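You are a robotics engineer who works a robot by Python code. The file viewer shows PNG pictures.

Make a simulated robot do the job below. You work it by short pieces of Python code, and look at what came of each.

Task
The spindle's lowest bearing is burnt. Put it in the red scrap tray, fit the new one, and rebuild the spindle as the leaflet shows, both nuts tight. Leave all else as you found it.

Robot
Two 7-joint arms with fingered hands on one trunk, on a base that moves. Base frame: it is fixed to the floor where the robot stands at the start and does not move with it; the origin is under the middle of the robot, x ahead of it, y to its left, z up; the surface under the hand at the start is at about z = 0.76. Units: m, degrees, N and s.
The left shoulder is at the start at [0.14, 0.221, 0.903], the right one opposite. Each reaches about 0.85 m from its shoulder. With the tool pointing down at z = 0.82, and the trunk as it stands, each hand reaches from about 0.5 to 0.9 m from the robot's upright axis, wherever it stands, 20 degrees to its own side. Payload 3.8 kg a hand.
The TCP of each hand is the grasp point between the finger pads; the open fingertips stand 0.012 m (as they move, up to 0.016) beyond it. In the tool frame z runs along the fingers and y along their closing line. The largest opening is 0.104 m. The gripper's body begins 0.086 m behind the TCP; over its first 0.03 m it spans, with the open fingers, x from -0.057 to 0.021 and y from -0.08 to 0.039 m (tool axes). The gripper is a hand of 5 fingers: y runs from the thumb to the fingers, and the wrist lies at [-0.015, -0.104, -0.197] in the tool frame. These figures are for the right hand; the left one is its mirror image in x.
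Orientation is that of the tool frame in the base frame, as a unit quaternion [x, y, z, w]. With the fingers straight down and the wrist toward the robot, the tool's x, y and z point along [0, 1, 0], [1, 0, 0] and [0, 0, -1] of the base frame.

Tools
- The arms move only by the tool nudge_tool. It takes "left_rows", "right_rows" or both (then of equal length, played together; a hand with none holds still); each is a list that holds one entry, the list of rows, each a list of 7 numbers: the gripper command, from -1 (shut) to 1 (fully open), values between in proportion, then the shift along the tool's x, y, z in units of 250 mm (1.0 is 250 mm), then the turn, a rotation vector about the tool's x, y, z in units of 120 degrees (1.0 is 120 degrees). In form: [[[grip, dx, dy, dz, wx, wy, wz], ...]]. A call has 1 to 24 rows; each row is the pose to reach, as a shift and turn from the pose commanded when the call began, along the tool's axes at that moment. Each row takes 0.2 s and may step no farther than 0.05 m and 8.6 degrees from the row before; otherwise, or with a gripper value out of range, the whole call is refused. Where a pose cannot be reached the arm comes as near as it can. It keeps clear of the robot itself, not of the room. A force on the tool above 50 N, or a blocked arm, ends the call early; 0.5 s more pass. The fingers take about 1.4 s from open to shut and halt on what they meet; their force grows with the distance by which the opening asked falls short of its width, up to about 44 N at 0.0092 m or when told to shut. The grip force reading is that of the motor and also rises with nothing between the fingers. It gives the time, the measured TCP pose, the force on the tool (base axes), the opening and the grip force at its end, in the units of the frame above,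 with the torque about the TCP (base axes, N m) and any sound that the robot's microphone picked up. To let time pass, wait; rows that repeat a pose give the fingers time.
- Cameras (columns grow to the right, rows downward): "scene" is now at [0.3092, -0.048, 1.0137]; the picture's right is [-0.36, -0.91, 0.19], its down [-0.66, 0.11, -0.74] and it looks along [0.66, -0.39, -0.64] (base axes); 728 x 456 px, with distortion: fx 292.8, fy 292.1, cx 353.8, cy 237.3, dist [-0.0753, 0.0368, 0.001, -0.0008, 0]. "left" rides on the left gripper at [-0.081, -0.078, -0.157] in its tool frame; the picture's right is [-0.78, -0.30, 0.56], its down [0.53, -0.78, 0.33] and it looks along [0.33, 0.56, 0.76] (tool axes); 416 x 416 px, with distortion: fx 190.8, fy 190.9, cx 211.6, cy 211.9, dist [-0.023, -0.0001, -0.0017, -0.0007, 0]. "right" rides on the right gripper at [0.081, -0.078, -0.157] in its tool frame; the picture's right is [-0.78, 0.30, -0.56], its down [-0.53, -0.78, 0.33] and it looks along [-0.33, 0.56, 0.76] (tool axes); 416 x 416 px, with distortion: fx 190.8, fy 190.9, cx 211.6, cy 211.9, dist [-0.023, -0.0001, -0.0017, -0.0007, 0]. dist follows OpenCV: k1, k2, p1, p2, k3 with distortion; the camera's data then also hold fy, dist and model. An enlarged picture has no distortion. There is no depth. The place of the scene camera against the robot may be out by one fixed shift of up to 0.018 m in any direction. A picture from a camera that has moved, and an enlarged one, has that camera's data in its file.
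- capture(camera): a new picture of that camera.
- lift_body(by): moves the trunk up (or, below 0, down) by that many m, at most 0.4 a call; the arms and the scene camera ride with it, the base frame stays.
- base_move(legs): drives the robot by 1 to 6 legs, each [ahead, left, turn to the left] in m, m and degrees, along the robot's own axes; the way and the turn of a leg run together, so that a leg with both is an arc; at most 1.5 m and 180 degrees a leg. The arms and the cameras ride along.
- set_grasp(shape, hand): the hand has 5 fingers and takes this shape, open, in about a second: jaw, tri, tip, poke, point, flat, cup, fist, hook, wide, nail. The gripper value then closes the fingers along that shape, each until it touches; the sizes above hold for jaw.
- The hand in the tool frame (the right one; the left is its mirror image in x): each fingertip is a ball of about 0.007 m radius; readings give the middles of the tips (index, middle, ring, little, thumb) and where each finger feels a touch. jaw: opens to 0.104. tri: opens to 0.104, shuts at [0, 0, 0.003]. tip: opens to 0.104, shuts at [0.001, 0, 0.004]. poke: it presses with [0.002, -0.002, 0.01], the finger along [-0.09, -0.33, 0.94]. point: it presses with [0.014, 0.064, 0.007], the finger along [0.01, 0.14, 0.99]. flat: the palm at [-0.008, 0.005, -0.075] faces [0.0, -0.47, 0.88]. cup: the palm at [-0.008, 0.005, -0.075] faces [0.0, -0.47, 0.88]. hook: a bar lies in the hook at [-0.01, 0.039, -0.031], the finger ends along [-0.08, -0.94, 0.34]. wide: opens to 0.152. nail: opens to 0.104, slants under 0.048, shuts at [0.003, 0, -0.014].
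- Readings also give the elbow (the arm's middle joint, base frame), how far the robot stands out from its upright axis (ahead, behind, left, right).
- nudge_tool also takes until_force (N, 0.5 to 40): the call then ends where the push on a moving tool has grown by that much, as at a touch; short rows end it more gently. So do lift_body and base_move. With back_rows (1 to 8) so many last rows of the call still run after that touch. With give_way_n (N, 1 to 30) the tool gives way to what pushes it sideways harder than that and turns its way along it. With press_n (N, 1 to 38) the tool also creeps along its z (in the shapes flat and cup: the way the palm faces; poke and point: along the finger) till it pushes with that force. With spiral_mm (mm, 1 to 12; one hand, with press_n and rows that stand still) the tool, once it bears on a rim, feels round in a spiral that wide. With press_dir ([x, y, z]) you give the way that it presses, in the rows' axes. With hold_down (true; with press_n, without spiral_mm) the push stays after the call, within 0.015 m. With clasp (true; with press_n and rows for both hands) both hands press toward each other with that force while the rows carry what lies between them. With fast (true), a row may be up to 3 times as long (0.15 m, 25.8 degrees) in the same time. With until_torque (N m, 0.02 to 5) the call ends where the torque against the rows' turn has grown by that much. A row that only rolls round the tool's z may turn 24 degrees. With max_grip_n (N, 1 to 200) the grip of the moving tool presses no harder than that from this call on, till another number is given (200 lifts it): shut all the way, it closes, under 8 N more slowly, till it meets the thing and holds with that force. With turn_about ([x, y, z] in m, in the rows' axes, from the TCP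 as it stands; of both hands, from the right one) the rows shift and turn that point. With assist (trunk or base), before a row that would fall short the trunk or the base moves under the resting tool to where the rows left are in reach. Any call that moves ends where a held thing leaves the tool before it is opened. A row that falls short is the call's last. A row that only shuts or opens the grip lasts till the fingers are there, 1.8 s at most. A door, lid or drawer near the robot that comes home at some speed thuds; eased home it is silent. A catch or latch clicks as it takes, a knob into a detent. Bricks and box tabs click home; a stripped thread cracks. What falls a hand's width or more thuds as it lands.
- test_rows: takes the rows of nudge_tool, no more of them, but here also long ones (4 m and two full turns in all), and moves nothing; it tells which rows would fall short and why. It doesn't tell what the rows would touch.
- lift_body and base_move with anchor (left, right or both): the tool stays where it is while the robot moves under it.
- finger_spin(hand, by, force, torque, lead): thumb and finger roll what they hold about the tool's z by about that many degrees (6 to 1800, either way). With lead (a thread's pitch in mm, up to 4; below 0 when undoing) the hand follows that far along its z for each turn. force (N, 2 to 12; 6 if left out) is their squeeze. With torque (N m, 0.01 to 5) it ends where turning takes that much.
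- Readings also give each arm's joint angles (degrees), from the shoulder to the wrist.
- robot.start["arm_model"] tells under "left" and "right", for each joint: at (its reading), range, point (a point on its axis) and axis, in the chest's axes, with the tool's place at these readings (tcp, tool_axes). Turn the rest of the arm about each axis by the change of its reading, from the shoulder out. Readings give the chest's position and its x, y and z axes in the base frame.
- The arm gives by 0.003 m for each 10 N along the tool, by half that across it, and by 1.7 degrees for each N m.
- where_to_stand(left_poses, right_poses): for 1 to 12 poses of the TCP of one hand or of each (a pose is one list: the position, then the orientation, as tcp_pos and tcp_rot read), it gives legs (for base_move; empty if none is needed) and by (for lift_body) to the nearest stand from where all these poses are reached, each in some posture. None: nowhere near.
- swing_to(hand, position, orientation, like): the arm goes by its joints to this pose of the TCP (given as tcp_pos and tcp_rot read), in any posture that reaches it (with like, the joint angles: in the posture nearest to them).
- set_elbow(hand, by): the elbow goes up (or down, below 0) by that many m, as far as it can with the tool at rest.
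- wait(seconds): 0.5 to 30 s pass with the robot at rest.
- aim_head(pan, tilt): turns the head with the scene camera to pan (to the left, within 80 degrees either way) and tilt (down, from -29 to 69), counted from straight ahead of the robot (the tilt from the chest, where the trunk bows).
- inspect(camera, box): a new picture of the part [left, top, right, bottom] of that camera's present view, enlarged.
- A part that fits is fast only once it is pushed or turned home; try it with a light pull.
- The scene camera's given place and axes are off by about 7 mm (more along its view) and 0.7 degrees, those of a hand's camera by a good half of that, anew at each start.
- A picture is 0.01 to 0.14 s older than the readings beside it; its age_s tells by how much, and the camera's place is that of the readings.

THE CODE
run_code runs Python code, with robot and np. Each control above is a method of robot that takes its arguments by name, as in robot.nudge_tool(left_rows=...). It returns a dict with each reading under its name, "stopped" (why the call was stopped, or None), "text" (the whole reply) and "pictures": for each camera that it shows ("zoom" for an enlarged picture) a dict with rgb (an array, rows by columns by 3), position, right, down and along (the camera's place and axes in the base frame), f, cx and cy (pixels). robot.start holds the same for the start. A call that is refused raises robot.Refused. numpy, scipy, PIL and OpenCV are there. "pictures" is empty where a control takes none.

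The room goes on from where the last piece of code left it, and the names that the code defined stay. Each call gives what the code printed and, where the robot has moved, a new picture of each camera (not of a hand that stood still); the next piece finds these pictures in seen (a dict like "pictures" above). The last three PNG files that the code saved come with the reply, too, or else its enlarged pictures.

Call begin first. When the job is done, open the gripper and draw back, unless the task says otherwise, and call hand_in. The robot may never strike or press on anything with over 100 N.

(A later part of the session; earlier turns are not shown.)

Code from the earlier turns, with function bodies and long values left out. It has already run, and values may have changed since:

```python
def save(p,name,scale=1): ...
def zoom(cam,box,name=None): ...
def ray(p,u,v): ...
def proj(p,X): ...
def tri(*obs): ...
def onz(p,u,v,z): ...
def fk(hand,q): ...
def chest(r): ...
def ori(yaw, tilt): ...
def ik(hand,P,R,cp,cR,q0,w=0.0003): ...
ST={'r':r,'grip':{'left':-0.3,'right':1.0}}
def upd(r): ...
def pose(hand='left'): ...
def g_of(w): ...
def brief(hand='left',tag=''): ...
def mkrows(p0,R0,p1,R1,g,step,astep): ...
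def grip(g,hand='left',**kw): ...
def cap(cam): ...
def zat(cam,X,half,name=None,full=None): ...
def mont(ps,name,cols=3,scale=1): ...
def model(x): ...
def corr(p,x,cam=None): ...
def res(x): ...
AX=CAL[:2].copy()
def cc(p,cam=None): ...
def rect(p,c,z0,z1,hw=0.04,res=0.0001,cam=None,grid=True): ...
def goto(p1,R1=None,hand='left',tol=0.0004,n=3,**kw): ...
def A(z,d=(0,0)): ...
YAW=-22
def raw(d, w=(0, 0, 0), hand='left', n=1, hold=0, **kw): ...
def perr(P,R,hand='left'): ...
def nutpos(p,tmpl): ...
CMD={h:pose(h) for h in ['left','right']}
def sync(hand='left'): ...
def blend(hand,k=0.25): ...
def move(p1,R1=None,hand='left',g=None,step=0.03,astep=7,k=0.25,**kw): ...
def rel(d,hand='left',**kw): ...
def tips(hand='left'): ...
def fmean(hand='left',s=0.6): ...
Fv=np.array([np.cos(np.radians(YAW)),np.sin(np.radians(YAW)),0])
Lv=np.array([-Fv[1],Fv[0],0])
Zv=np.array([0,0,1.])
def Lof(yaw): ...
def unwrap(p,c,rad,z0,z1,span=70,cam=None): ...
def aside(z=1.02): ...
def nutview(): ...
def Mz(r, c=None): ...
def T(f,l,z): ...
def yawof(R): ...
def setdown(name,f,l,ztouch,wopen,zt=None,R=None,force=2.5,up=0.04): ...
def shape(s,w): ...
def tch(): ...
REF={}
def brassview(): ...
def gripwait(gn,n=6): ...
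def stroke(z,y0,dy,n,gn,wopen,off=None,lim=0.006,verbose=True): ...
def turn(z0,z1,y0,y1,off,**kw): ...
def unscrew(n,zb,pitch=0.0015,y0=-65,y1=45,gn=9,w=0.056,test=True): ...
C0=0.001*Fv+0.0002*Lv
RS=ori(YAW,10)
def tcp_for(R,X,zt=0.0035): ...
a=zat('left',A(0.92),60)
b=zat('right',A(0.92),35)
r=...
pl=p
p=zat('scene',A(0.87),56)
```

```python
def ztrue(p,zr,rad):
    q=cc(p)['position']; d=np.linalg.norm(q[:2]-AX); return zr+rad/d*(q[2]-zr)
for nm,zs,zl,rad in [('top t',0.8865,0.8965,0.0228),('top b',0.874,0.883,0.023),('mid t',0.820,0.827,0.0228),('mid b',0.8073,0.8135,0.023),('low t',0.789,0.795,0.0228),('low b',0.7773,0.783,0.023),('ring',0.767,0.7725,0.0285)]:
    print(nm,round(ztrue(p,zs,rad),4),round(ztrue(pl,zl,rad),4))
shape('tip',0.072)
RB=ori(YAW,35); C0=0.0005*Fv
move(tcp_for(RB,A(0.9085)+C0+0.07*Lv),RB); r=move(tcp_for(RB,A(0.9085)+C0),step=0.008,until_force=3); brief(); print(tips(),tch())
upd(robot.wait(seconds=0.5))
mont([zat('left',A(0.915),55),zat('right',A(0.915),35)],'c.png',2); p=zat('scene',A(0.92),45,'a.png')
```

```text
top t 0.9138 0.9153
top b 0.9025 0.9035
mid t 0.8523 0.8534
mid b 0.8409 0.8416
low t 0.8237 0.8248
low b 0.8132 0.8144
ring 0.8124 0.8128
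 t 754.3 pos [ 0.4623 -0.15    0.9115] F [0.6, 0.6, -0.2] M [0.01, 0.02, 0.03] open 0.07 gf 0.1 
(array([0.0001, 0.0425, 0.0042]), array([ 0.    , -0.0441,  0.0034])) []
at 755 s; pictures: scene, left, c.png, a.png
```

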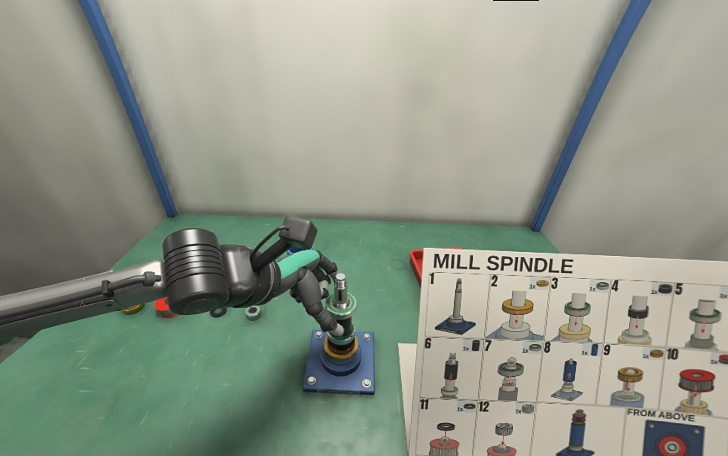

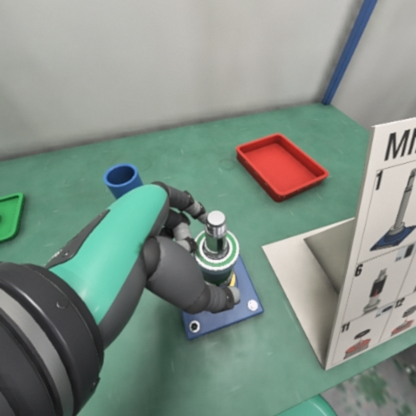

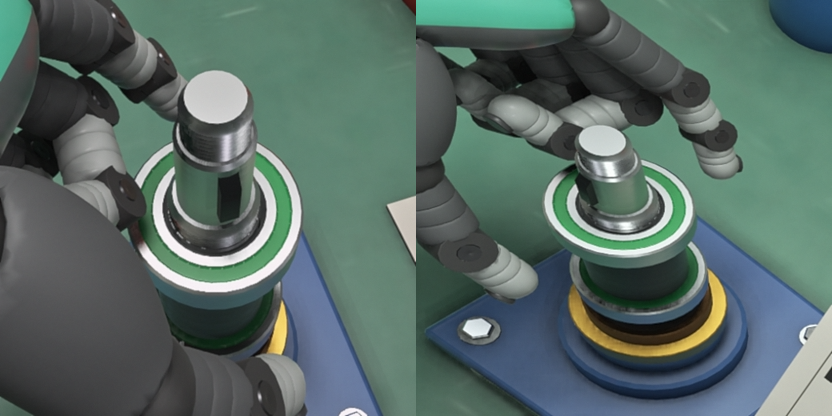

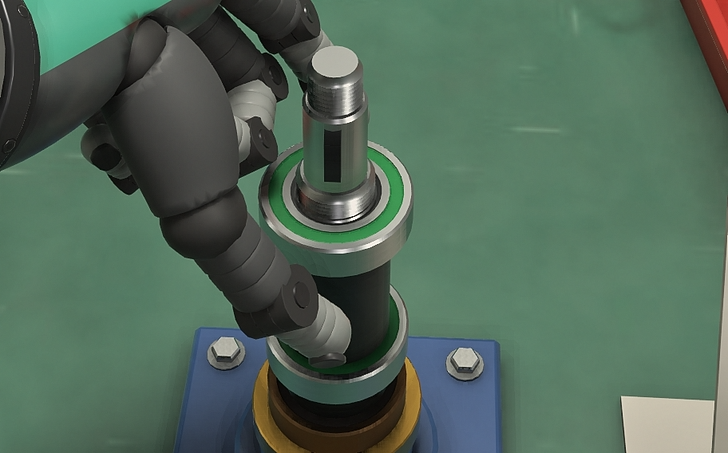

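```python
def lift_off(ztop,first=3,flim=8):
    for i in range(first):
        r=rel([0,0,0.005],k=0.1); brief()
        if r['stopped'] or np.linalg.norm(r['left_force'])>flim: return False
    while CMD['left'][0][2]<ztop-0.001:
        r=rel([0,0,min(0.02,ztop-CMD['left'][0][2])],k=0.1,step=0.005); brief()
        if r['stopped'] or np.linalg.norm(r['left_force'])>flim: return False
    return True
r=gripwait(10); brief(); print(tips(),tch())
a=zat('left',A(0.915),55); b=zat('right',A(0.915),35)
ok=lift_off(0.995); print(tips(),tch()); upd(robot.wait(seconds=0.5))
REF['b_top']=(zat('left',pose()[0],55),pose(),tips(),tch())
mont([a,b,REF['b_top'][0],zat('right',pose()[0],35)],'c.png',2); p=zat('scene',A(0.98),45,'a.png')
```

```text
t 756.5 pos [ 0.4636 -0.1514  0.9106] F [1.3, -0.2, -0.3] M [0.02, -0.03, 0.0] open 0.0425 gf 10.3 
(array([-0.0001,  0.0285,  0.0038]), array([-0.0005, -0.0281,  0.002 ])) [[-0.4, 22.4, 3.9], None, None, None, [0.2, -21.8, 1.8]]
 t 757.2 pos [ 0.4643 -0.151   0.9161] F [1.7, -2.3, -1.3] M [-0.02, -0.01, -0.03] open 0.0415 gf 10.3 
 t 757.8 pos [ 0.4631 -0.1507  0.9202] F [2.3, -3.3, -1.7] M [-0.01, 0.02, 0.02] open 0.0415 gf 10.1 
 t 758.4 pos [ 0.4638 -0.1497  0.9256] F [2.4, -2.6, -1.6] M [0.02, 0.03, 0.0] open 0.0411 gf 10.3 
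 t 759.4 pos [ 0.4633 -0.1496  0.9461] F [-0.5, -0.6, -2.2] M [-0.01, -0.01, -0.01] open 0.0409 gf 9.4 
 t 760.7 pos [ 0.4631 -0.1501  0.9675] F [-0.3, 0.1, -1.8] M [0.01, 0.0, 0.0] open 0.0409 gf 9.6 
 t 761.8 pos [ 0.4626 -0.1502  0.9878] F [-0.3, -0.5, -1.4] M [0.06, -0.04, 0.01] open 0.0409 gf 10.3 
 t 762.6 pos [ 0.4631 -0.1497  0.9958] F [-0.3, 0.8, -1.2] M [-0.02, -0.01, 0.02] open 0.0409 gf 9.9 
(array([0.0001, 0.0263, 0.0036]), array([-0.0005, -0.0281,  0.002 ])) [[-0.6, 22.6, 4.5], None, None, None, [0.3, -22.5, 2.6]]
at 763 s; pictures: scene, left, c.png, a.png
```

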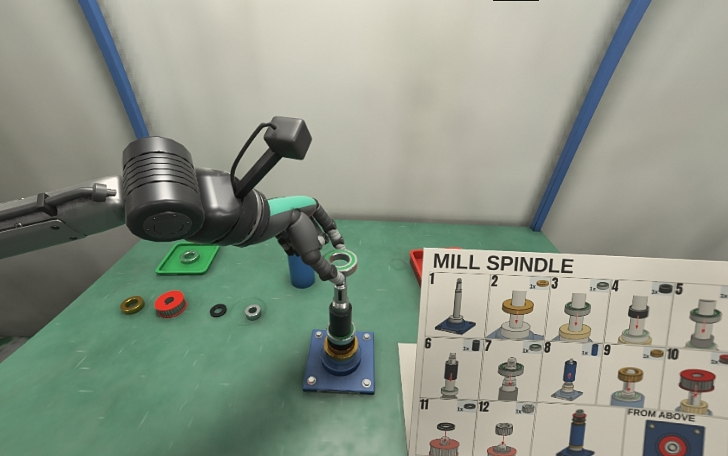

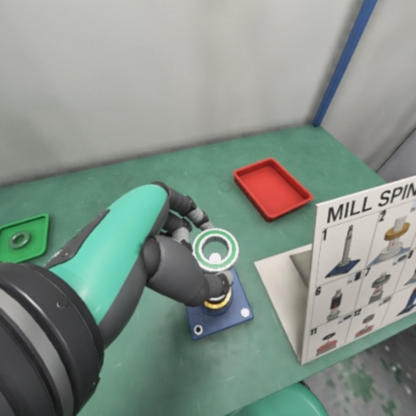

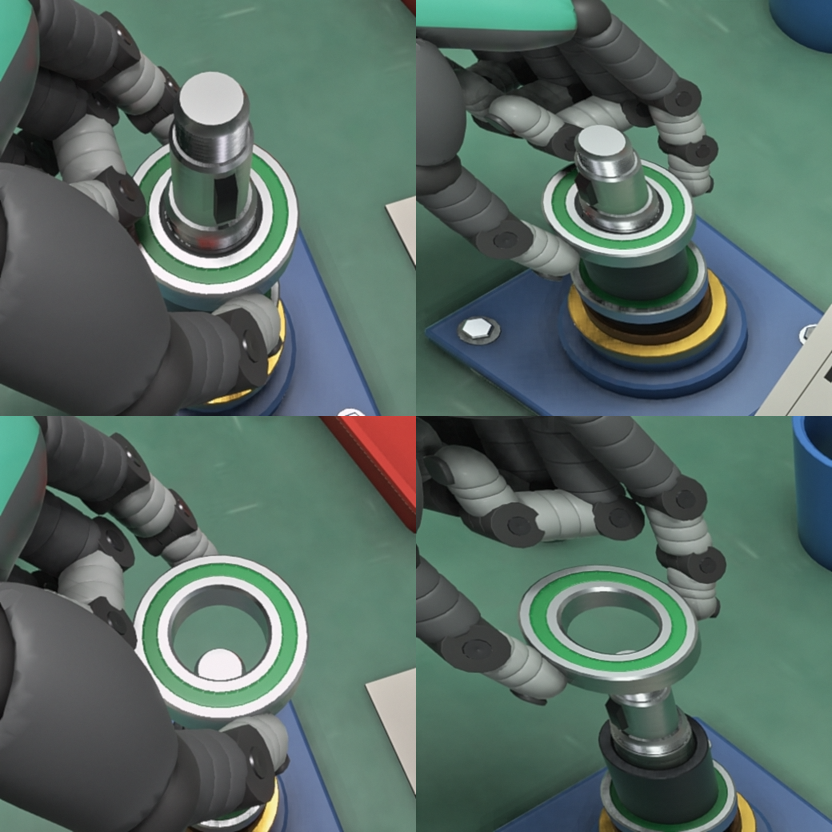

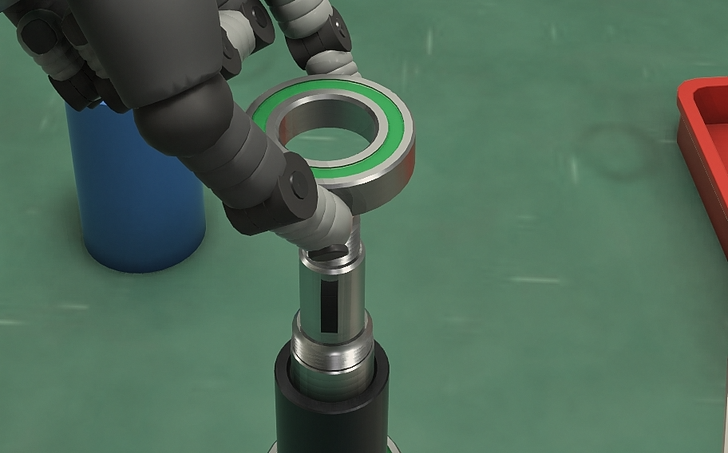

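```python
setdown('b_top',-0.04,0.15,0.770,0.068,zt=1.0,R=RB,up=0.04,force=2)
rel([0,0,0.09]); ST['grip']['left']=g_of(0.06)
move(tcp_for(RB,A(0.893)+C0+0.07*Lv),RB); r=move(tcp_for(RB,A(0.893)+C0),step=0.008,until_force=3); brief(); print(tips(),tch())
upd(robot.wait(seconds=0.5))
mont([zat('left',A(0.9),55),zat('right',A(0.9),35)],'c.png',2)
```

```text
t 767.6 pos [0.4809 0.0022 0.7807] F [-0.8, -0.1, -0.4] M [-0.02, -0.03, 0.04] open 0.0392 gf 10.3 
stopped: stopped in row 7 (left hand): the force on the tool changed by as much as was asked; the commanded pose now lies on the row's line, as far along as the tool got
 t 769.4 pos [ 0.4807 -0.0001  0.772 ] F [-0.9, -0.6, -1.9] M [-0.01, -0.02, 0.01] open 0.04 gf 10.0 STOP stopped in row 7 (left hand): the force on the tool changed by as much as was asked; the commanded pose now lies on the row's line, as far along as the tool got
 t 771.1 pos [0.4808 0.0019 0.7707] F [0.1, 0.4, 0.3] M [-0.02, 0.0, 0.0] open 0.0675 gf 0.1 
 t 772.3 pos [0.4805 0.0011 0.812 ] F [-0.2, -0.4, -0.2] M [-0.02, 0.01, 0.04] open 0.0673 gf 0.0 
 t 777.6 pos [ 0.4629 -0.1505  0.8968] F [0.0, -0.2, -0.6] M [0.03, 0.01, -0.03] open 0.0606 gf 0.2 
(array([0.0001, 0.0367, 0.0043]), array([-0.0001, -0.0378,  0.003 ])) []
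at 778 s; pictures: scene, left, a.png, c.png
```

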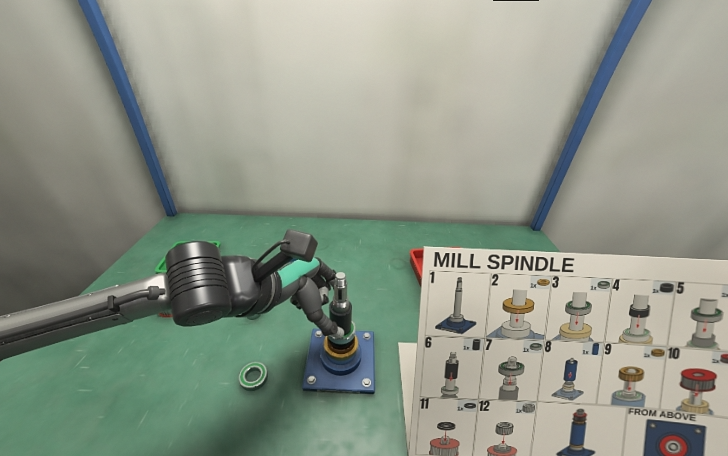

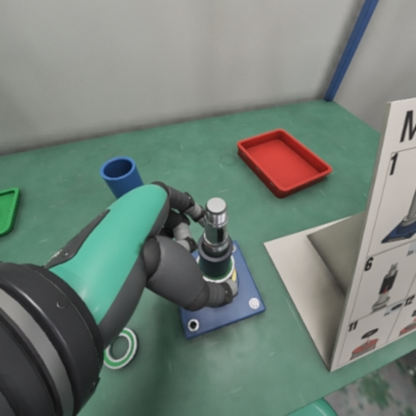

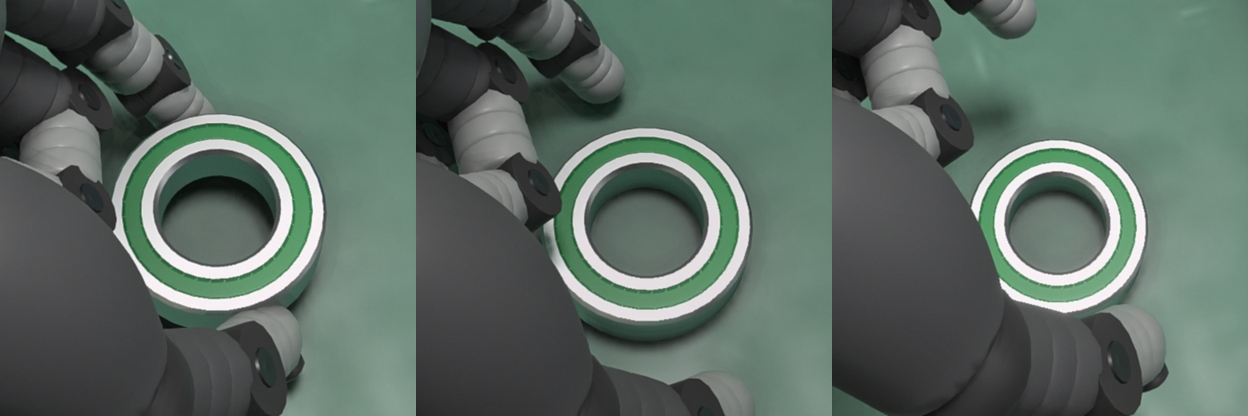

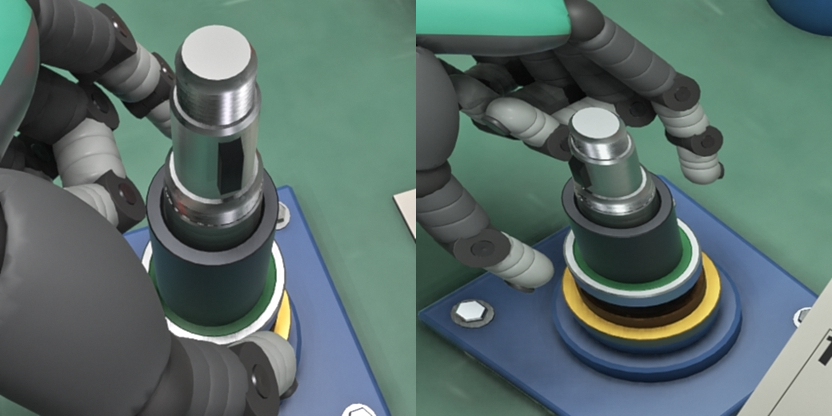

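```python
r=gripwait(10); brief(); print(tips(),tch())
ok=lift_off(1.03); print(tips(),tch()); upd(robot.wait(seconds=0.5))
REF['long']=(zat('left',pose()[0]-0.015*Zv,55),pose(),tips(),tch())
mont([REF['long'][0],zat('right',pose()[0]-0.03*Zv,35)],'c.png',2); p=zat('scene',A(0.99),50,'b.png')
```

```text
t 780.5 pos [ 0.464  -0.1504  0.8965] F [0.9, -0.4, -0.4] M [-0.01, 0.03, -0.01] open 0.0284 gf 9.8 
(array([-0.0013,  0.0217,  0.0037]), array([ 0.0002, -0.0217,  0.0027])) [[-0.5, 18.5, 3.5], None, None, None, [-0.6, -16.1, 3.3]]
 t 781.2 pos [ 0.4626 -0.1495  0.8993] F [0.4, -1.8, -1.9] M [-0.01, 0.01, -0.03] open 0.029 gf 10.4 
 t 781.7 pos [ 0.4635 -0.1504  0.9058] F [0.8, -0.9, -2.1] M [0.02, -0.03, 0.0] open 0.0291 gf 10.0 
 t 782.3 pos [ 0.4633 -0.1496  0.9101] F [1.4, -1.3, -1.7] M [-0.02, -0.01, 0.01] open 0.029 gf 9.6 
 t 783.4 pos [ 0.4639 -0.1504  0.9301] F [2.1, -1.7, -1.9] M [0.03, -0.01, -0.01] open 0.029 gf 10.3 
 t 784.6 pos [ 0.4627 -0.1496  0.9506] F [0.2, 0.3, -0.8] M [0.02, 0.0, 0.03] open 0.0285 gf 9.6 
 t 785.7 pos [ 0.4628 -0.1506  0.9698] F [0.4, -0.3, -1.9] M [0.01, -0.01, 0.03] open 0.0285 gf 10.3 
 t 787.0 pos [ 0.4636 -0.1495  0.9913] F [0.0, -0.1, -0.9] M [0.05, 0.01, -0.01] open 0.029 gf 10.4 
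 t 788.1 pos [ 0.4624 -0.1482  1.0115] F [-0.3, -0.2, -0.9] M [0.0, 0.0, 0.02] open 0.0299 gf 10.1 
 t 789.1 pos [ 0.4635 -0.1489  1.0311] F [0.0, 0.6, -1.5] M [-0.02, 0.02, 0.01] open 0.0299 gf 9.9 
(array([0.0006, 0.0229, 0.0043]), array([ 0.0011, -0.0205,  0.0035])) [[1.2, 17.7, 3.8], None, None, None, [-0.4, -15.5, 3.9]]
at 790 s; pictures: scene, left, c.png, b.png
```

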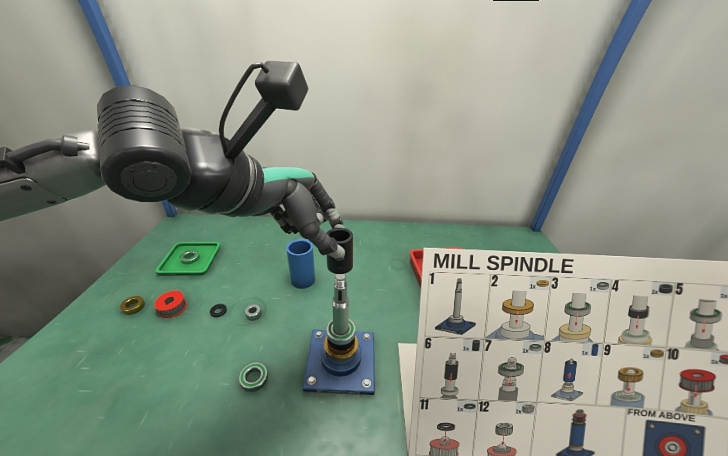

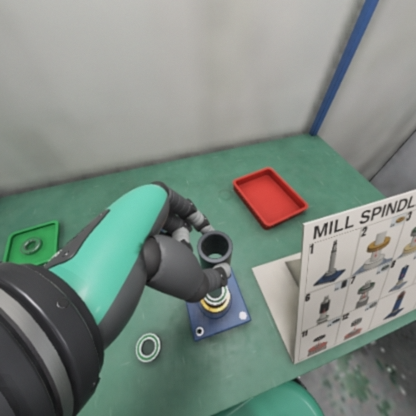

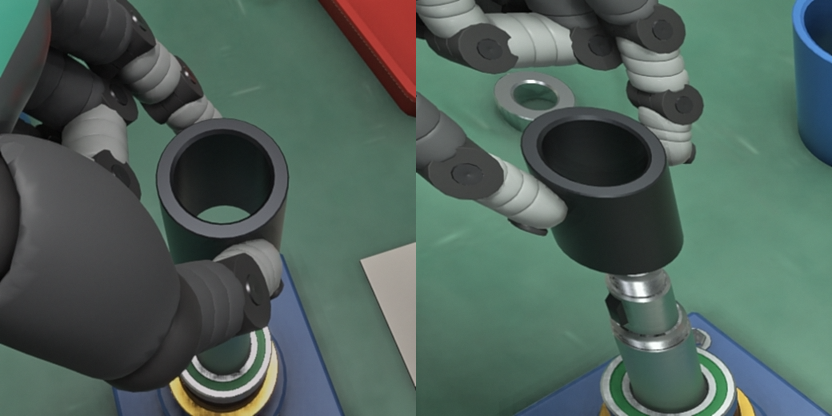

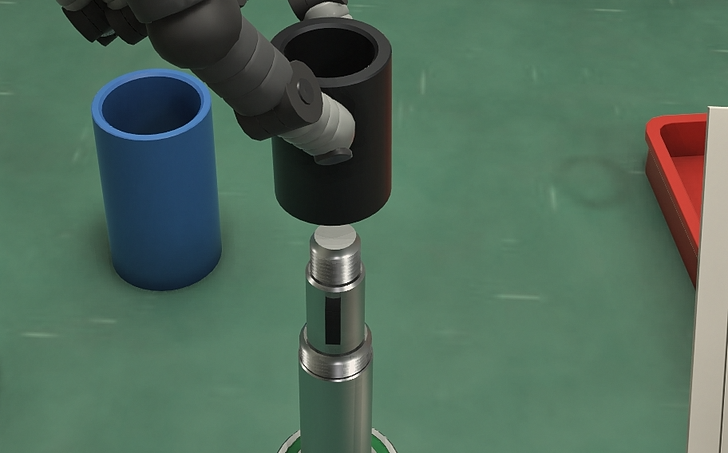

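```python
setdown('long',-0.04,0.245,0.8035,0.06,zt=1.03,R=RB,up=0.05,force=2)
rel([0,0,0.03]); ST['grip']['left']=g_of(0.068)
C0=0.0007*Fv-0.0004*Lv
move(tcp_for(RB,A(0.875)+C0+0.08*Lv),RB); move(tcp_for(RB,A(0.849)+C0+0.05*Lv),RB); r=move(tcp_for(RB,A(0.849)+C0),step=0.008,until_force=3); brief(); print(tips(),tch())
upd(robot.wait(seconds=0.5))
mont([zat('left',A(0.87),65),zat('right',A(0.87),35)],'c.png',2); p=zat('scene',A(0.89),60,'b.png')
```

```text
t 794.2 pos [0.516  0.09   0.8147] F [-0.4, 0.0, -1.8] M [0.01, -0.01, -0.02] open 0.029 gf 9.2 
stopped: stopped in row 9 (left hand): the force on the tool changed by as much as was asked; the commanded pose now lies on the row's line, as far along as the tool got
 t 796.6 pos [0.5154 0.0885 0.8011] F [-1.3, -0.4, -1.3] M [0.01, -0.04, -0.03] open 0.0291 gf 9.7 STOP stopped in row 9 (left hand): the force on the tool changed by as much as was asked; the commanded pose now lies on the row's line, as far along as the tool got
 t 798.3 pos [0.5158 0.0902 0.8003] F [-0.1, 0.2, 0.4] M [-0.01, 0.02, 0.0] open 0.0606 gf 0.1 
 t 799.7 pos [0.5168 0.0897 0.8513] F [0.0, 0.2, 0.5] M [-0.02, 0.0, -0.01] open 0.0603 gf 0.0 
 t 805.2 pos [ 0.4632 -0.1506  0.8507] F [0.7, -0.1, 0.2] M [0.0, 0.03, -0.04] open 0.0677 gf 0.1 
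(array([-0.0003,  0.0415,  0.0041]), array([-0.0002, -0.0419,  0.0031])) []
at 806 s; pictures: scene, left, a.png, c.png, b.png
```

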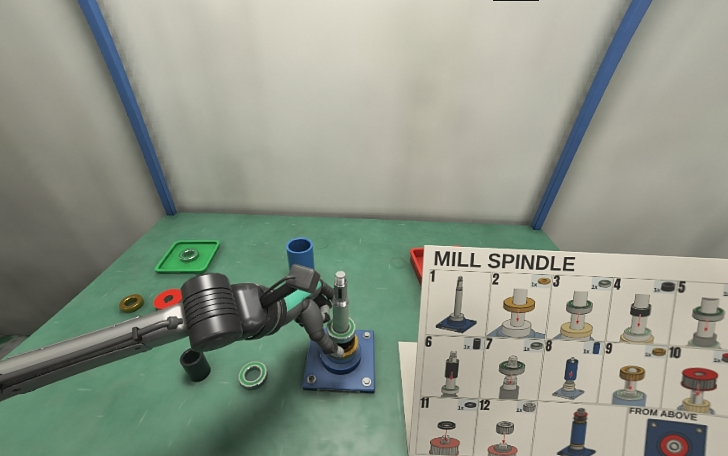

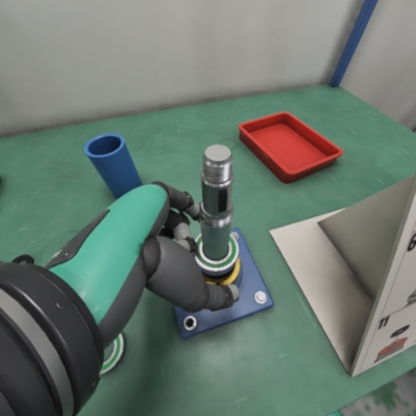

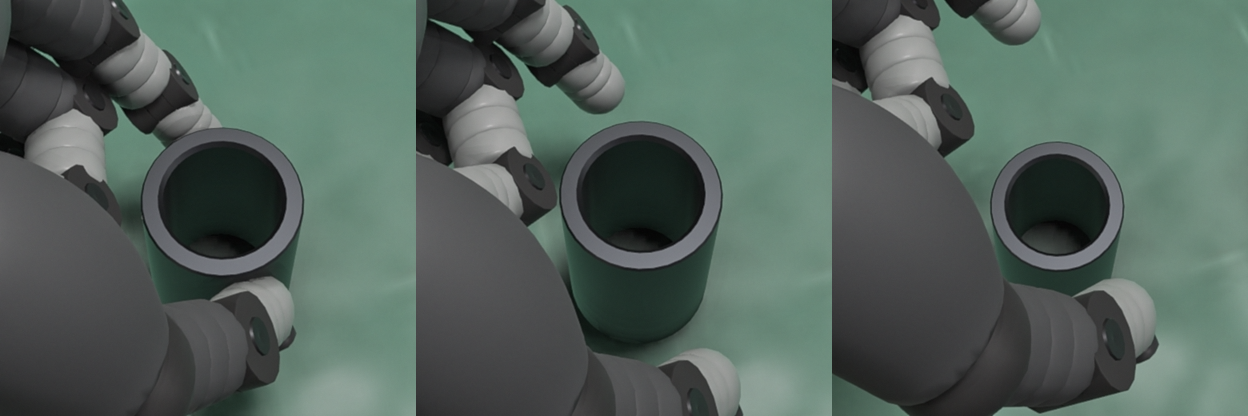

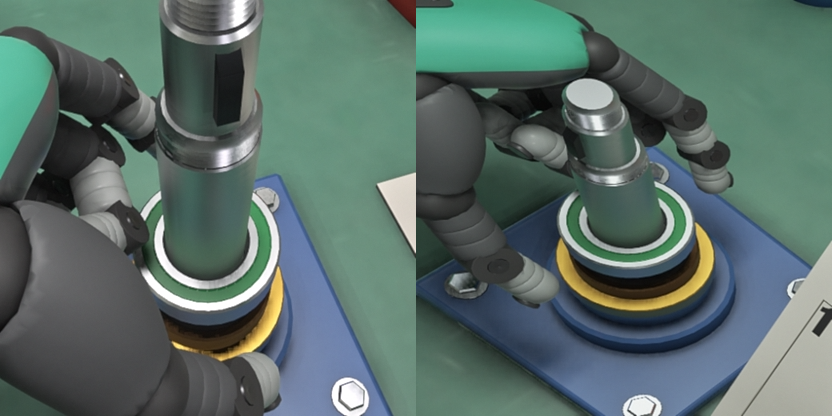

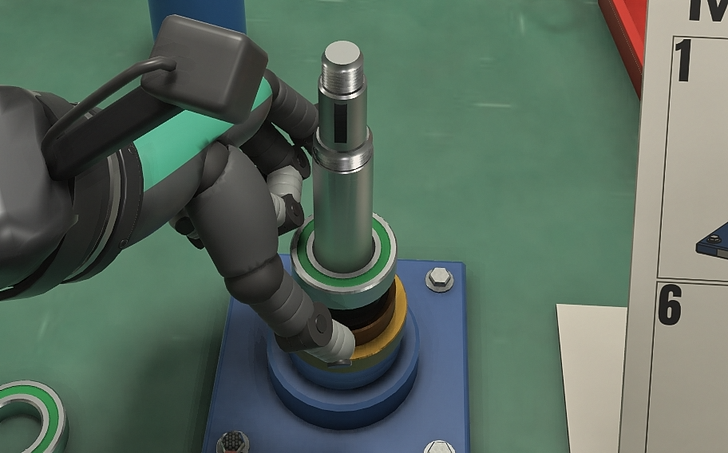

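```python
r=gripwait(10); brief(); print(tips(),tch())
ok=lift_off(0.995); print(tips(),tch()); upd(robot.wait(seconds=0.5))
REF['b_mid']=(zat('left',pose()[0],55),pose(),tips(),tch())
mont([REF['b_mid'][0],zat('right',pose()[0],35)],'c.png',2)
if ok: setdown('b_mid',-0.04,0.34,0.771,0.068,zt=1.0,R=RB,up=0.04,force=2)
```

```text
t 807.6 pos [ 0.4636 -0.151   0.8509] F [1.4, -0.9, 0.2] M [0.03, 0.0, 0.02] open 0.0407 gf 10.1 
(array([0.0005, 0.0273, 0.0039]), array([-0.0003, -0.0293,  0.0037])) [[1.1, 23.2, 2.5], None, None, None, [-1.0, -22.8, 3.1]]
 t 808.3 pos [ 0.4642 -0.1515  0.8539] F [-0.6, 0.3, -1.0] M [-0.02, -0.02, -0.01] open 0.0404 gf 10.0 
 t 808.9 pos [ 0.4641 -0.1522  0.859 ] F [0.5, -0.6, -1.7] M [-0.01, 0.0, 0.01] open 0.0409 gf 9.6 
 t 809.5 pos [ 0.4641 -0.151   0.8653] F [1.0, 0.0, -0.7] M [0.0, 0.01, -0.02] open 0.0409 gf 10.2 
 t 810.6 pos [ 0.4637 -0.1515  0.8849] F [2.1, -1.6, -1.2] M [0.0, 0.0, 0.02] open 0.0412 gf 10.4 
 t 811.8 pos [ 0.4631 -0.1513  0.9052] F [1.8, -1.1, -2.7] M [0.05, 0.0, -0.02] open 0.0412 gf 10.2 
 t 812.8 pos [ 0.463  -0.1517  0.9263] F [1.8, -1.0, -1.5] M [-0.01, 0.0, 0.01] open 0.0412 gf 9.9 
 t 814.0 pos [ 0.4637 -0.1511  0.9457] F [0.0, -0.5, -0.1] M [0.0, 0.02, -0.02] open 0.0407 gf 9.5 
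 t 815.1 pos [ 0.4625 -0.1497  0.965 ] F [-0.5, 0.0, -0.7] M [0.02, 0.04, -0.02] open 0.0407 gf 10.0 
 t 816.4 pos [ 0.4608 -0.1506  0.9865] F [0.2, 0.1, -0.8] M [0.01, 0.02, 0.0] open 0.0407 gf 10.6 
 t 817.1 pos [ 0.4625 -0.1514  0.9956] F [-0.3, -0.1, -1.2] M [0.02, 0.0, -0.01] open 0.0407 gf 10.6 
(array([0.0005, 0.0273, 0.0039]), array([ 0.0012, -0.0287,  0.0032])) [[1.7, 21.7, 2.6], None, None, None, [-0.4, -23.3, 3.0]]
 t 823.3 pos [0.5518 0.1785 0.7854] F [-0.4, 0.1, -0.8] M [0.0, 0.01, -0.02] open 0.0405 gf 10.2 
stopped: stopped in row 8 (left hand): the force on the tool changed by as much as was asked; the commanded pose now lies on the row's line, as far along as the tool got
 t 825.4 pos [0.5527 0.1787 0.773 ] F [0.1, 0.2, -1.1] M [0.01, -0.02, 0.03] open 0.0395 gf 10.1 STOP stopped in row 8 (left hand): the force on the tool changed by as much as was asked; the commanded pose now lies on the row's line, as far along as the tool got
 t 827.1 pos [0.5527 0.1787 0.7726] F [0.5, -0.6, 0.2] M [0.01, -0.01, 0.01] open 0.0694 gf 0.1 
 t 828.3 pos [0.5529 0.1792 0.8123] F [0.5, -0.3, 0.0] M [-0.03, 0.01, 0.01] open 0.0694 gf 0.1
at 828 s; pictures: scene, left, c.png, a.png
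```

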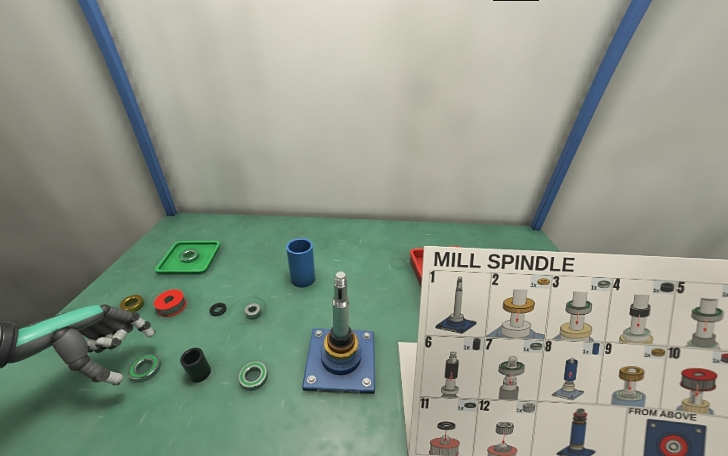

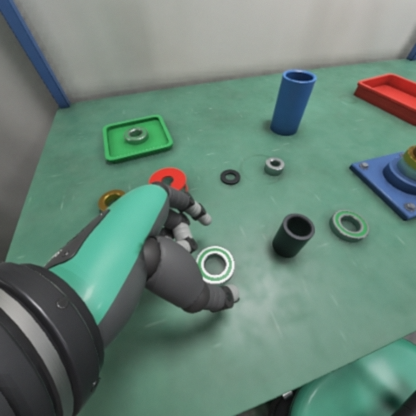

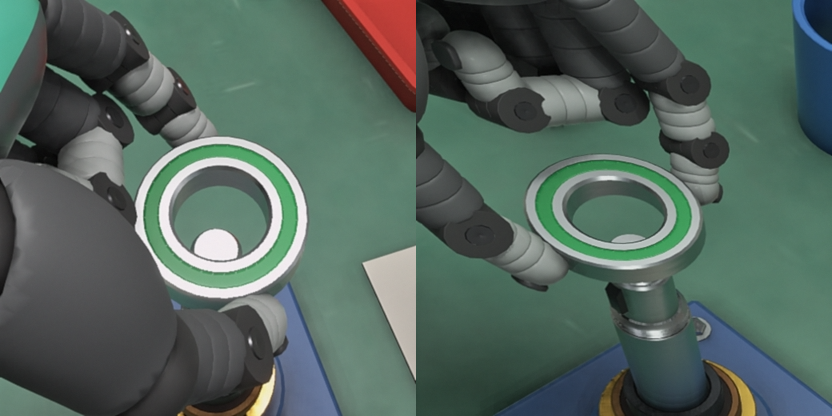

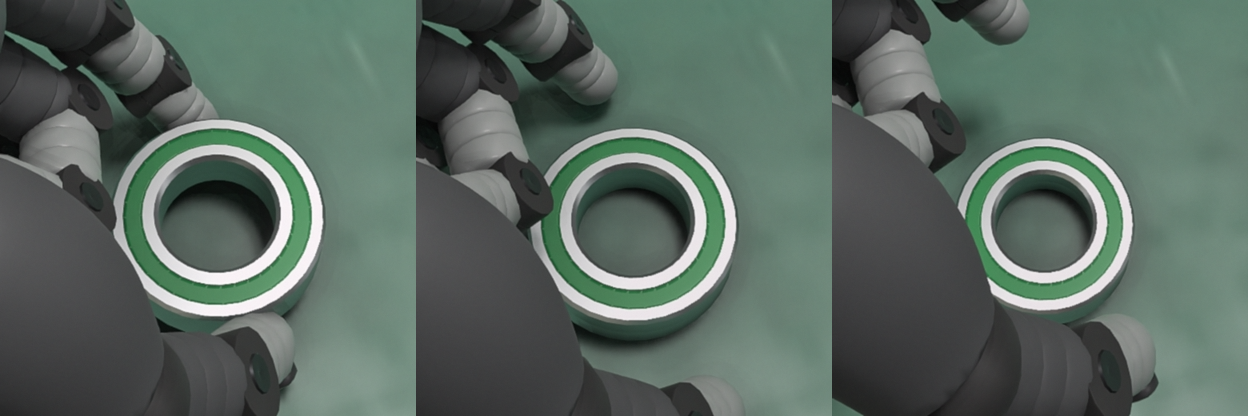

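```python
rel([0,0,0.07]); ST['grip']['left']=g_of(0.058)
move(tcp_for(RB,A(0.875)+C0+0.09*Lv),RB); move(tcp_for(RB,A(0.8365)+C0+0.06*Lv),RB); upd(robot.wait(seconds=0.5))
pl=zat('left',A(0.83),45); p=zat('scene',A(0.83),35)
mont([rect(p,AX,0.76,0.87,0.035,0.00015),rect(pl,AX,0.76,0.87,0.035,0.00015)],'b.png',2)
r=move(tcp_for(RB,A(0.8365)+C0),step=0.008,until_force=3); brief(); print(tips(),tch())
mont([zat('left',A(0.85),65),zat('right',A(0.85),35)],'c.png',2)
```

```text
t 835.6 pos [ 0.4625 -0.1507  0.8387] F [0.1, 0.1, 0.2] M [0.01, 0.03, 0.01] open 0.0573 gf 0.0 
(array([0.    , 0.0362, 0.0044]), array([-0.0001, -0.0364,  0.0033])) []
at 836 s; pictures: scene, left, b.png, c.png
```

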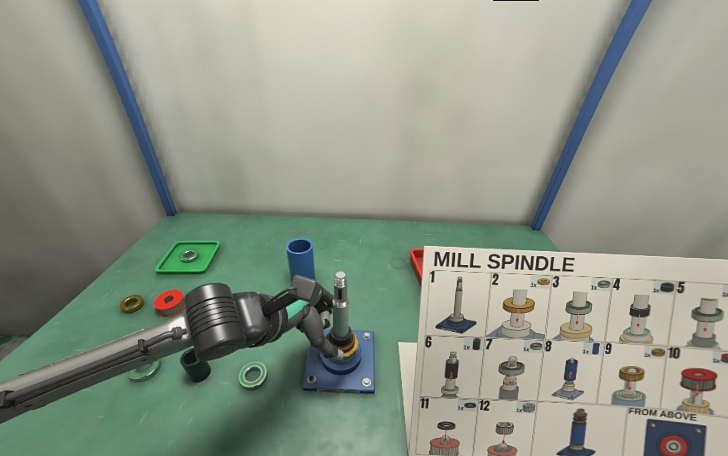

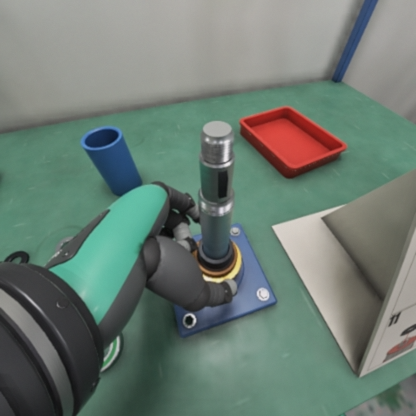

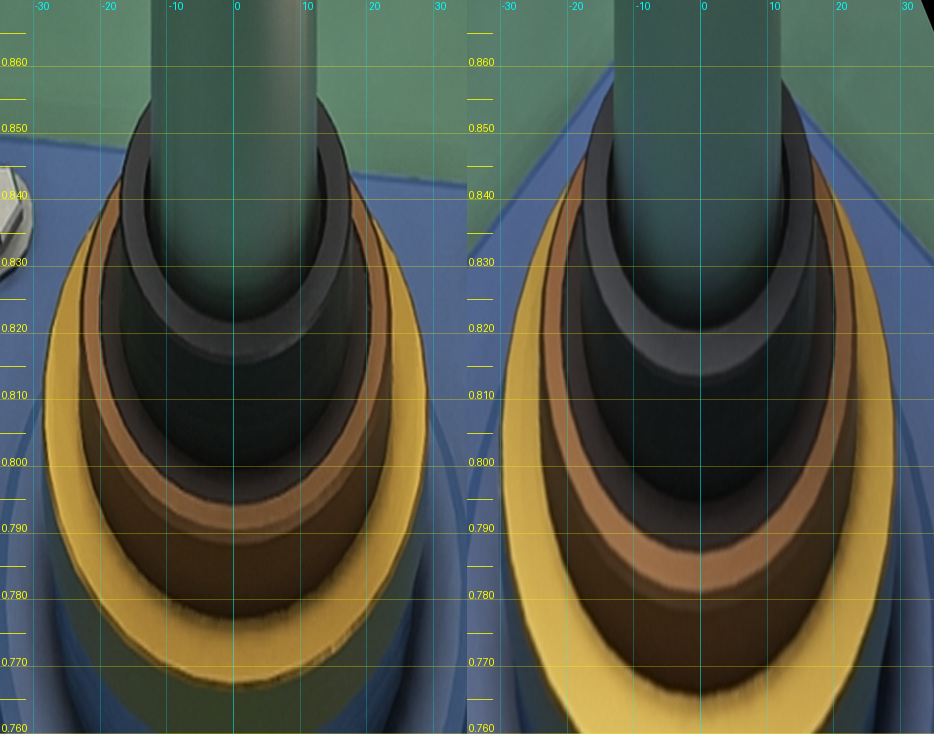

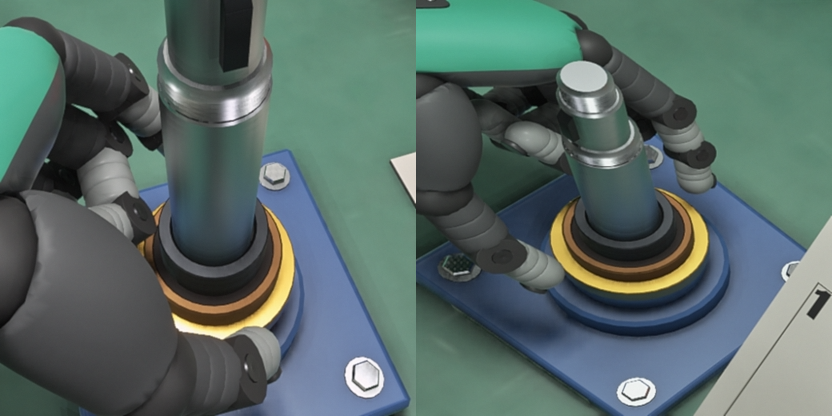

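```python
r=gripwait(9); brief(); print(tips(),tch())
ok=lift_off(0.998); print(tips(),tch()); upd(robot.wait(seconds=0.5))
REF['short']=(zat('left',pose()[0],55),pose(),tips(),tch())
mont([REF['short'][0],zat('right',pose()[0],35)],'c.png',2)
if ok: setdown('short',-0.04,0.43,0.7745,0.058,zt=1.0,R=RB,up=0.04,force=2)
```

```text
t 837.7 pos [ 0.4627 -0.1507  0.8392] F [0.6, -0.8, 0.1] M [-0.03, -0.01, -0.01] open 0.0303 gf 9.7 
(array([-0.0002,  0.0223,  0.0037]), array([-0.0002, -0.0217,  0.0034])) [[1.1, 18.9, 4.4], None, None, None, [-1.3, -16.4, 2.8]]
 t 838.4 pos [ 0.4622 -0.1508  0.8443] F [0.9, -0.2, -0.9] M [0.0, 0.02, 0.01] open 0.0303 gf 9.0 
 t 838.9 pos [ 0.4634 -0.1497  0.8483] F [1.5, -0.5, -1.1] M [-0.05, -0.01, 0.01] open 0.0303 gf 9.8 
 t 839.4 pos [ 0.4629 -0.1509  0.8529] F [2.5, -0.8, -1.4] M [-0.02, 0.01, 0.01] open 0.0303 gf 9.1 
 t 840.5 pos [ 0.4629 -0.1503  0.8738] F [1.4, -0.2, -0.2] M [-0.03, -0.02, 0.01] open 0.0303 gf 8.8 
 t 841.8 pos [ 0.4622 -0.1512  0.8928] F [2.9, -0.8, -1.3] M [0.0, -0.03, 0.0] open 0.0303 gf 8.8 
 t 843.1 pos [ 0.4628 -0.1511  0.9133] F [3.0, -0.1, -1.1] M [-0.04, -0.01, -0.04] open 0.0303 gf 8.7 
 t 844.4 pos [ 0.4612 -0.1513  0.932 ] F [0.6, 0.4, -1.0] M [-0.03, 0.01, -0.01] open 0.0298 gf 9.1 
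 t 845.7 pos [ 0.4623 -0.15    0.9547] F [0.4, -0.4, -0.3] M [0.03, 0.02, 0.03] open 0.0298 gf 9.1 
 t 846.7 pos [ 0.4619 -0.1488  0.9737] F [-1.1, -0.9, -1.0] M [0.0, 0.01, -0.01] open 0.0298 gf 8.3 
 t 848.1 pos [ 0.463  -0.1504  0.9941] F [-0.5, 0.3, -1.1] M [-0.01, 0.01, 0.01] open 0.0298 gf 8.8 
 t 848.6 pos [ 0.4627 -0.151   0.9969] F [0.6, 1.3, 0.1] M [-0.01, 0.03, -0.01] open 0.0298 gf 9.2 
(array([-0.0002,  0.0223,  0.0037]), array([-0.0002, -0.0211,  0.003 ])) [[-0.3, 18.5, 3.9], None, None, None, [-0.9, -16.2, 2.7]]
 t 855.2 pos [0.5886 0.2606 0.7868] F [0.0, 0.0, -0.8] M [-0.03, -0.01, 0.0] open 0.0298 gf 8.9 
stopped: stopped in row 10 (left hand): the force on the tool changed by as much as was asked; the commanded pose now lies on the row's line, as far along as the tool got
 t 857.6 pos [0.5869 0.26   0.7725] F [-0.2, -0.5, 0.9] M [0.01, 0.02, -0.04] open 0.0298 gf 9.3 STOP stopped in row 10 (left hand): the force on the tool changed by as much as was asked; the commanded pose now lies on the row's line, as far along as the tool got
 t 859.3 pos [0.5869 0.2599 0.7726] F [-0.3, -0.2, 1.2] M [0.0, 0.01, -0.02] open 0.0617 gf 8.9 
 t 860.6 pos [0.5856 0.2608 0.8133] F [0.0, 0.5, 1.2] M [-0.01, 0.0, 0.01] open 0.0562 gf 0.0
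at 861 s; pictures: scene, left, c.png, a.png
```

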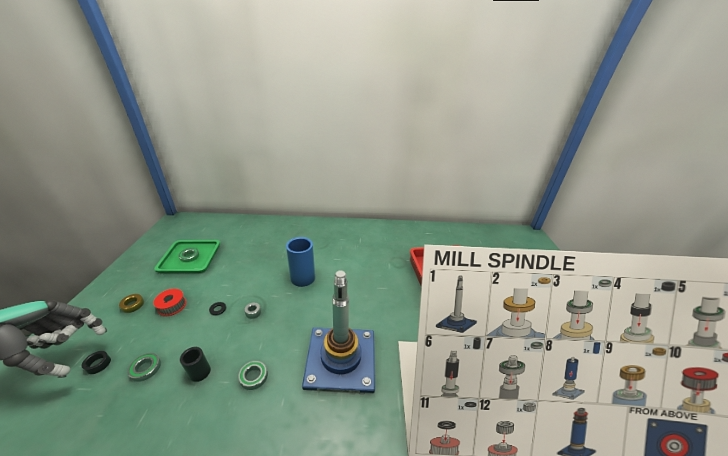

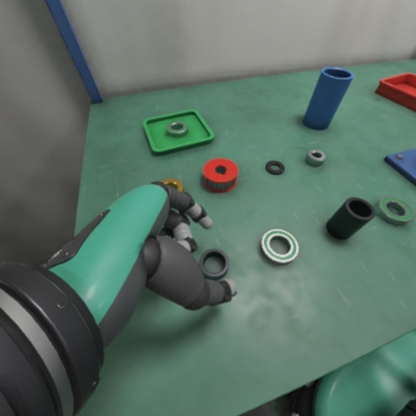

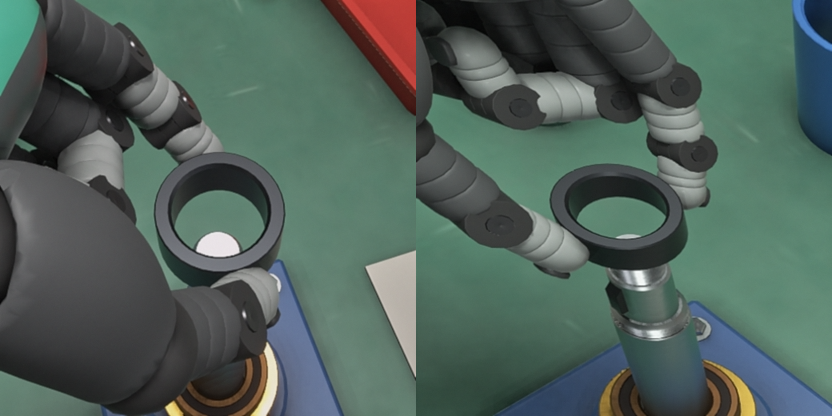

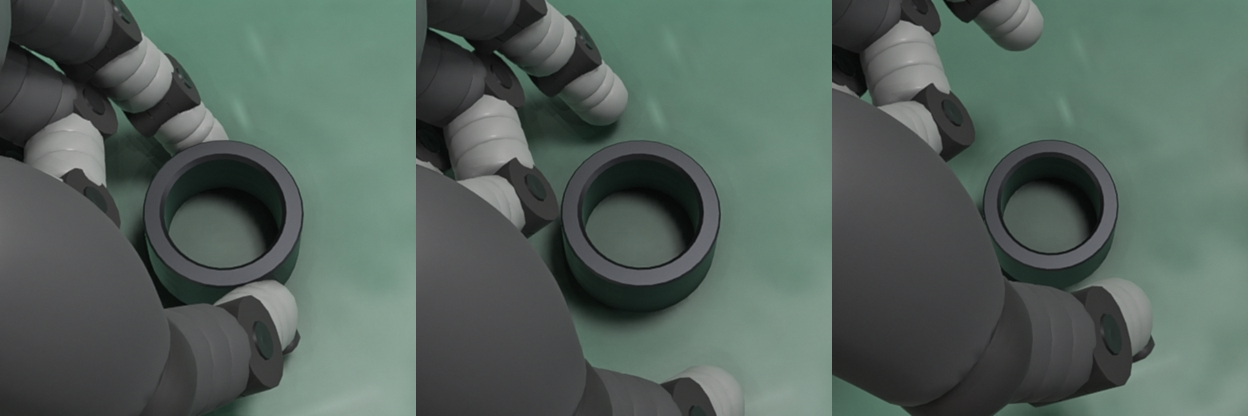

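```python
rel([0,0,0.07]); ST['grip']['left']=g_of(0.068)
C0=0.001*Fv-0.0002*Lv
move(tcp_for(RB,A(0.875)+C0+0.09*Lv),RB); move(tcp_for(RB,A(0.8218)+C0+0.05*Lv),RB)
r=move(tcp_for(RB,A(0.8218)+C0),step=0.008,until_force=3); brief(); print(tips(),tch())
r=gripwait(10); brief(); print(tips(),tch())
a=zat('left',A(0.83),65); b=zat('right',A(0.83),35)
ok=lift_off(0.84); print(tch())
mont([a,b,zat('left',A(0.84),65),zat('right',A(0.84),35)],'c.png',2)
```

```text
t 868.0 pos [ 0.4629 -0.1518  0.8252] F [-0.3, -0.4, 0.3] M [-0.03, 0.0, 0.04] open 0.0679 gf 0.0 
(array([-0.0009,  0.0412,  0.0041]), array([-0.0002, -0.0419,  0.0024])) []
 t 869.7 pos [ 0.4649 -0.1514  0.8267] F [1.2, -1.9, 0.7] M [-0.05, -0.06, -0.04] open 0.0409 gf 9.9 
(array([0.0004, 0.0272, 0.0038]), array([ 0.0005, -0.0299,  0.0031])) [[1.1, 23.4, 5.0], None, None, None, [-0.1, -24.0, 3.7]]
 t 870.6 pos [ 0.4644 -0.1516  0.8288] F [0.2, -1.5, -1.0] M [-0.02, 0.01, -0.03] open 0.0405 gf 10.2 
 t 871.1 pos [ 0.4644 -0.1511  0.8327] F [1.4, -0.9, -1.6] M [0.02, 0.01, 0.02] open 0.0402 gf 10.1 
 t 871.8 pos [ 0.4629 -0.1527  0.8381] F [0.5, 0.3, -1.9] M [0.0, -0.01, -0.01] open 0.04 gf 4.4 
[[1.5, 21.8, 3.8], None, None, None, [0.3, -24.0, 2.9]]
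at 872 s; pictures: scene, left, c.png
```

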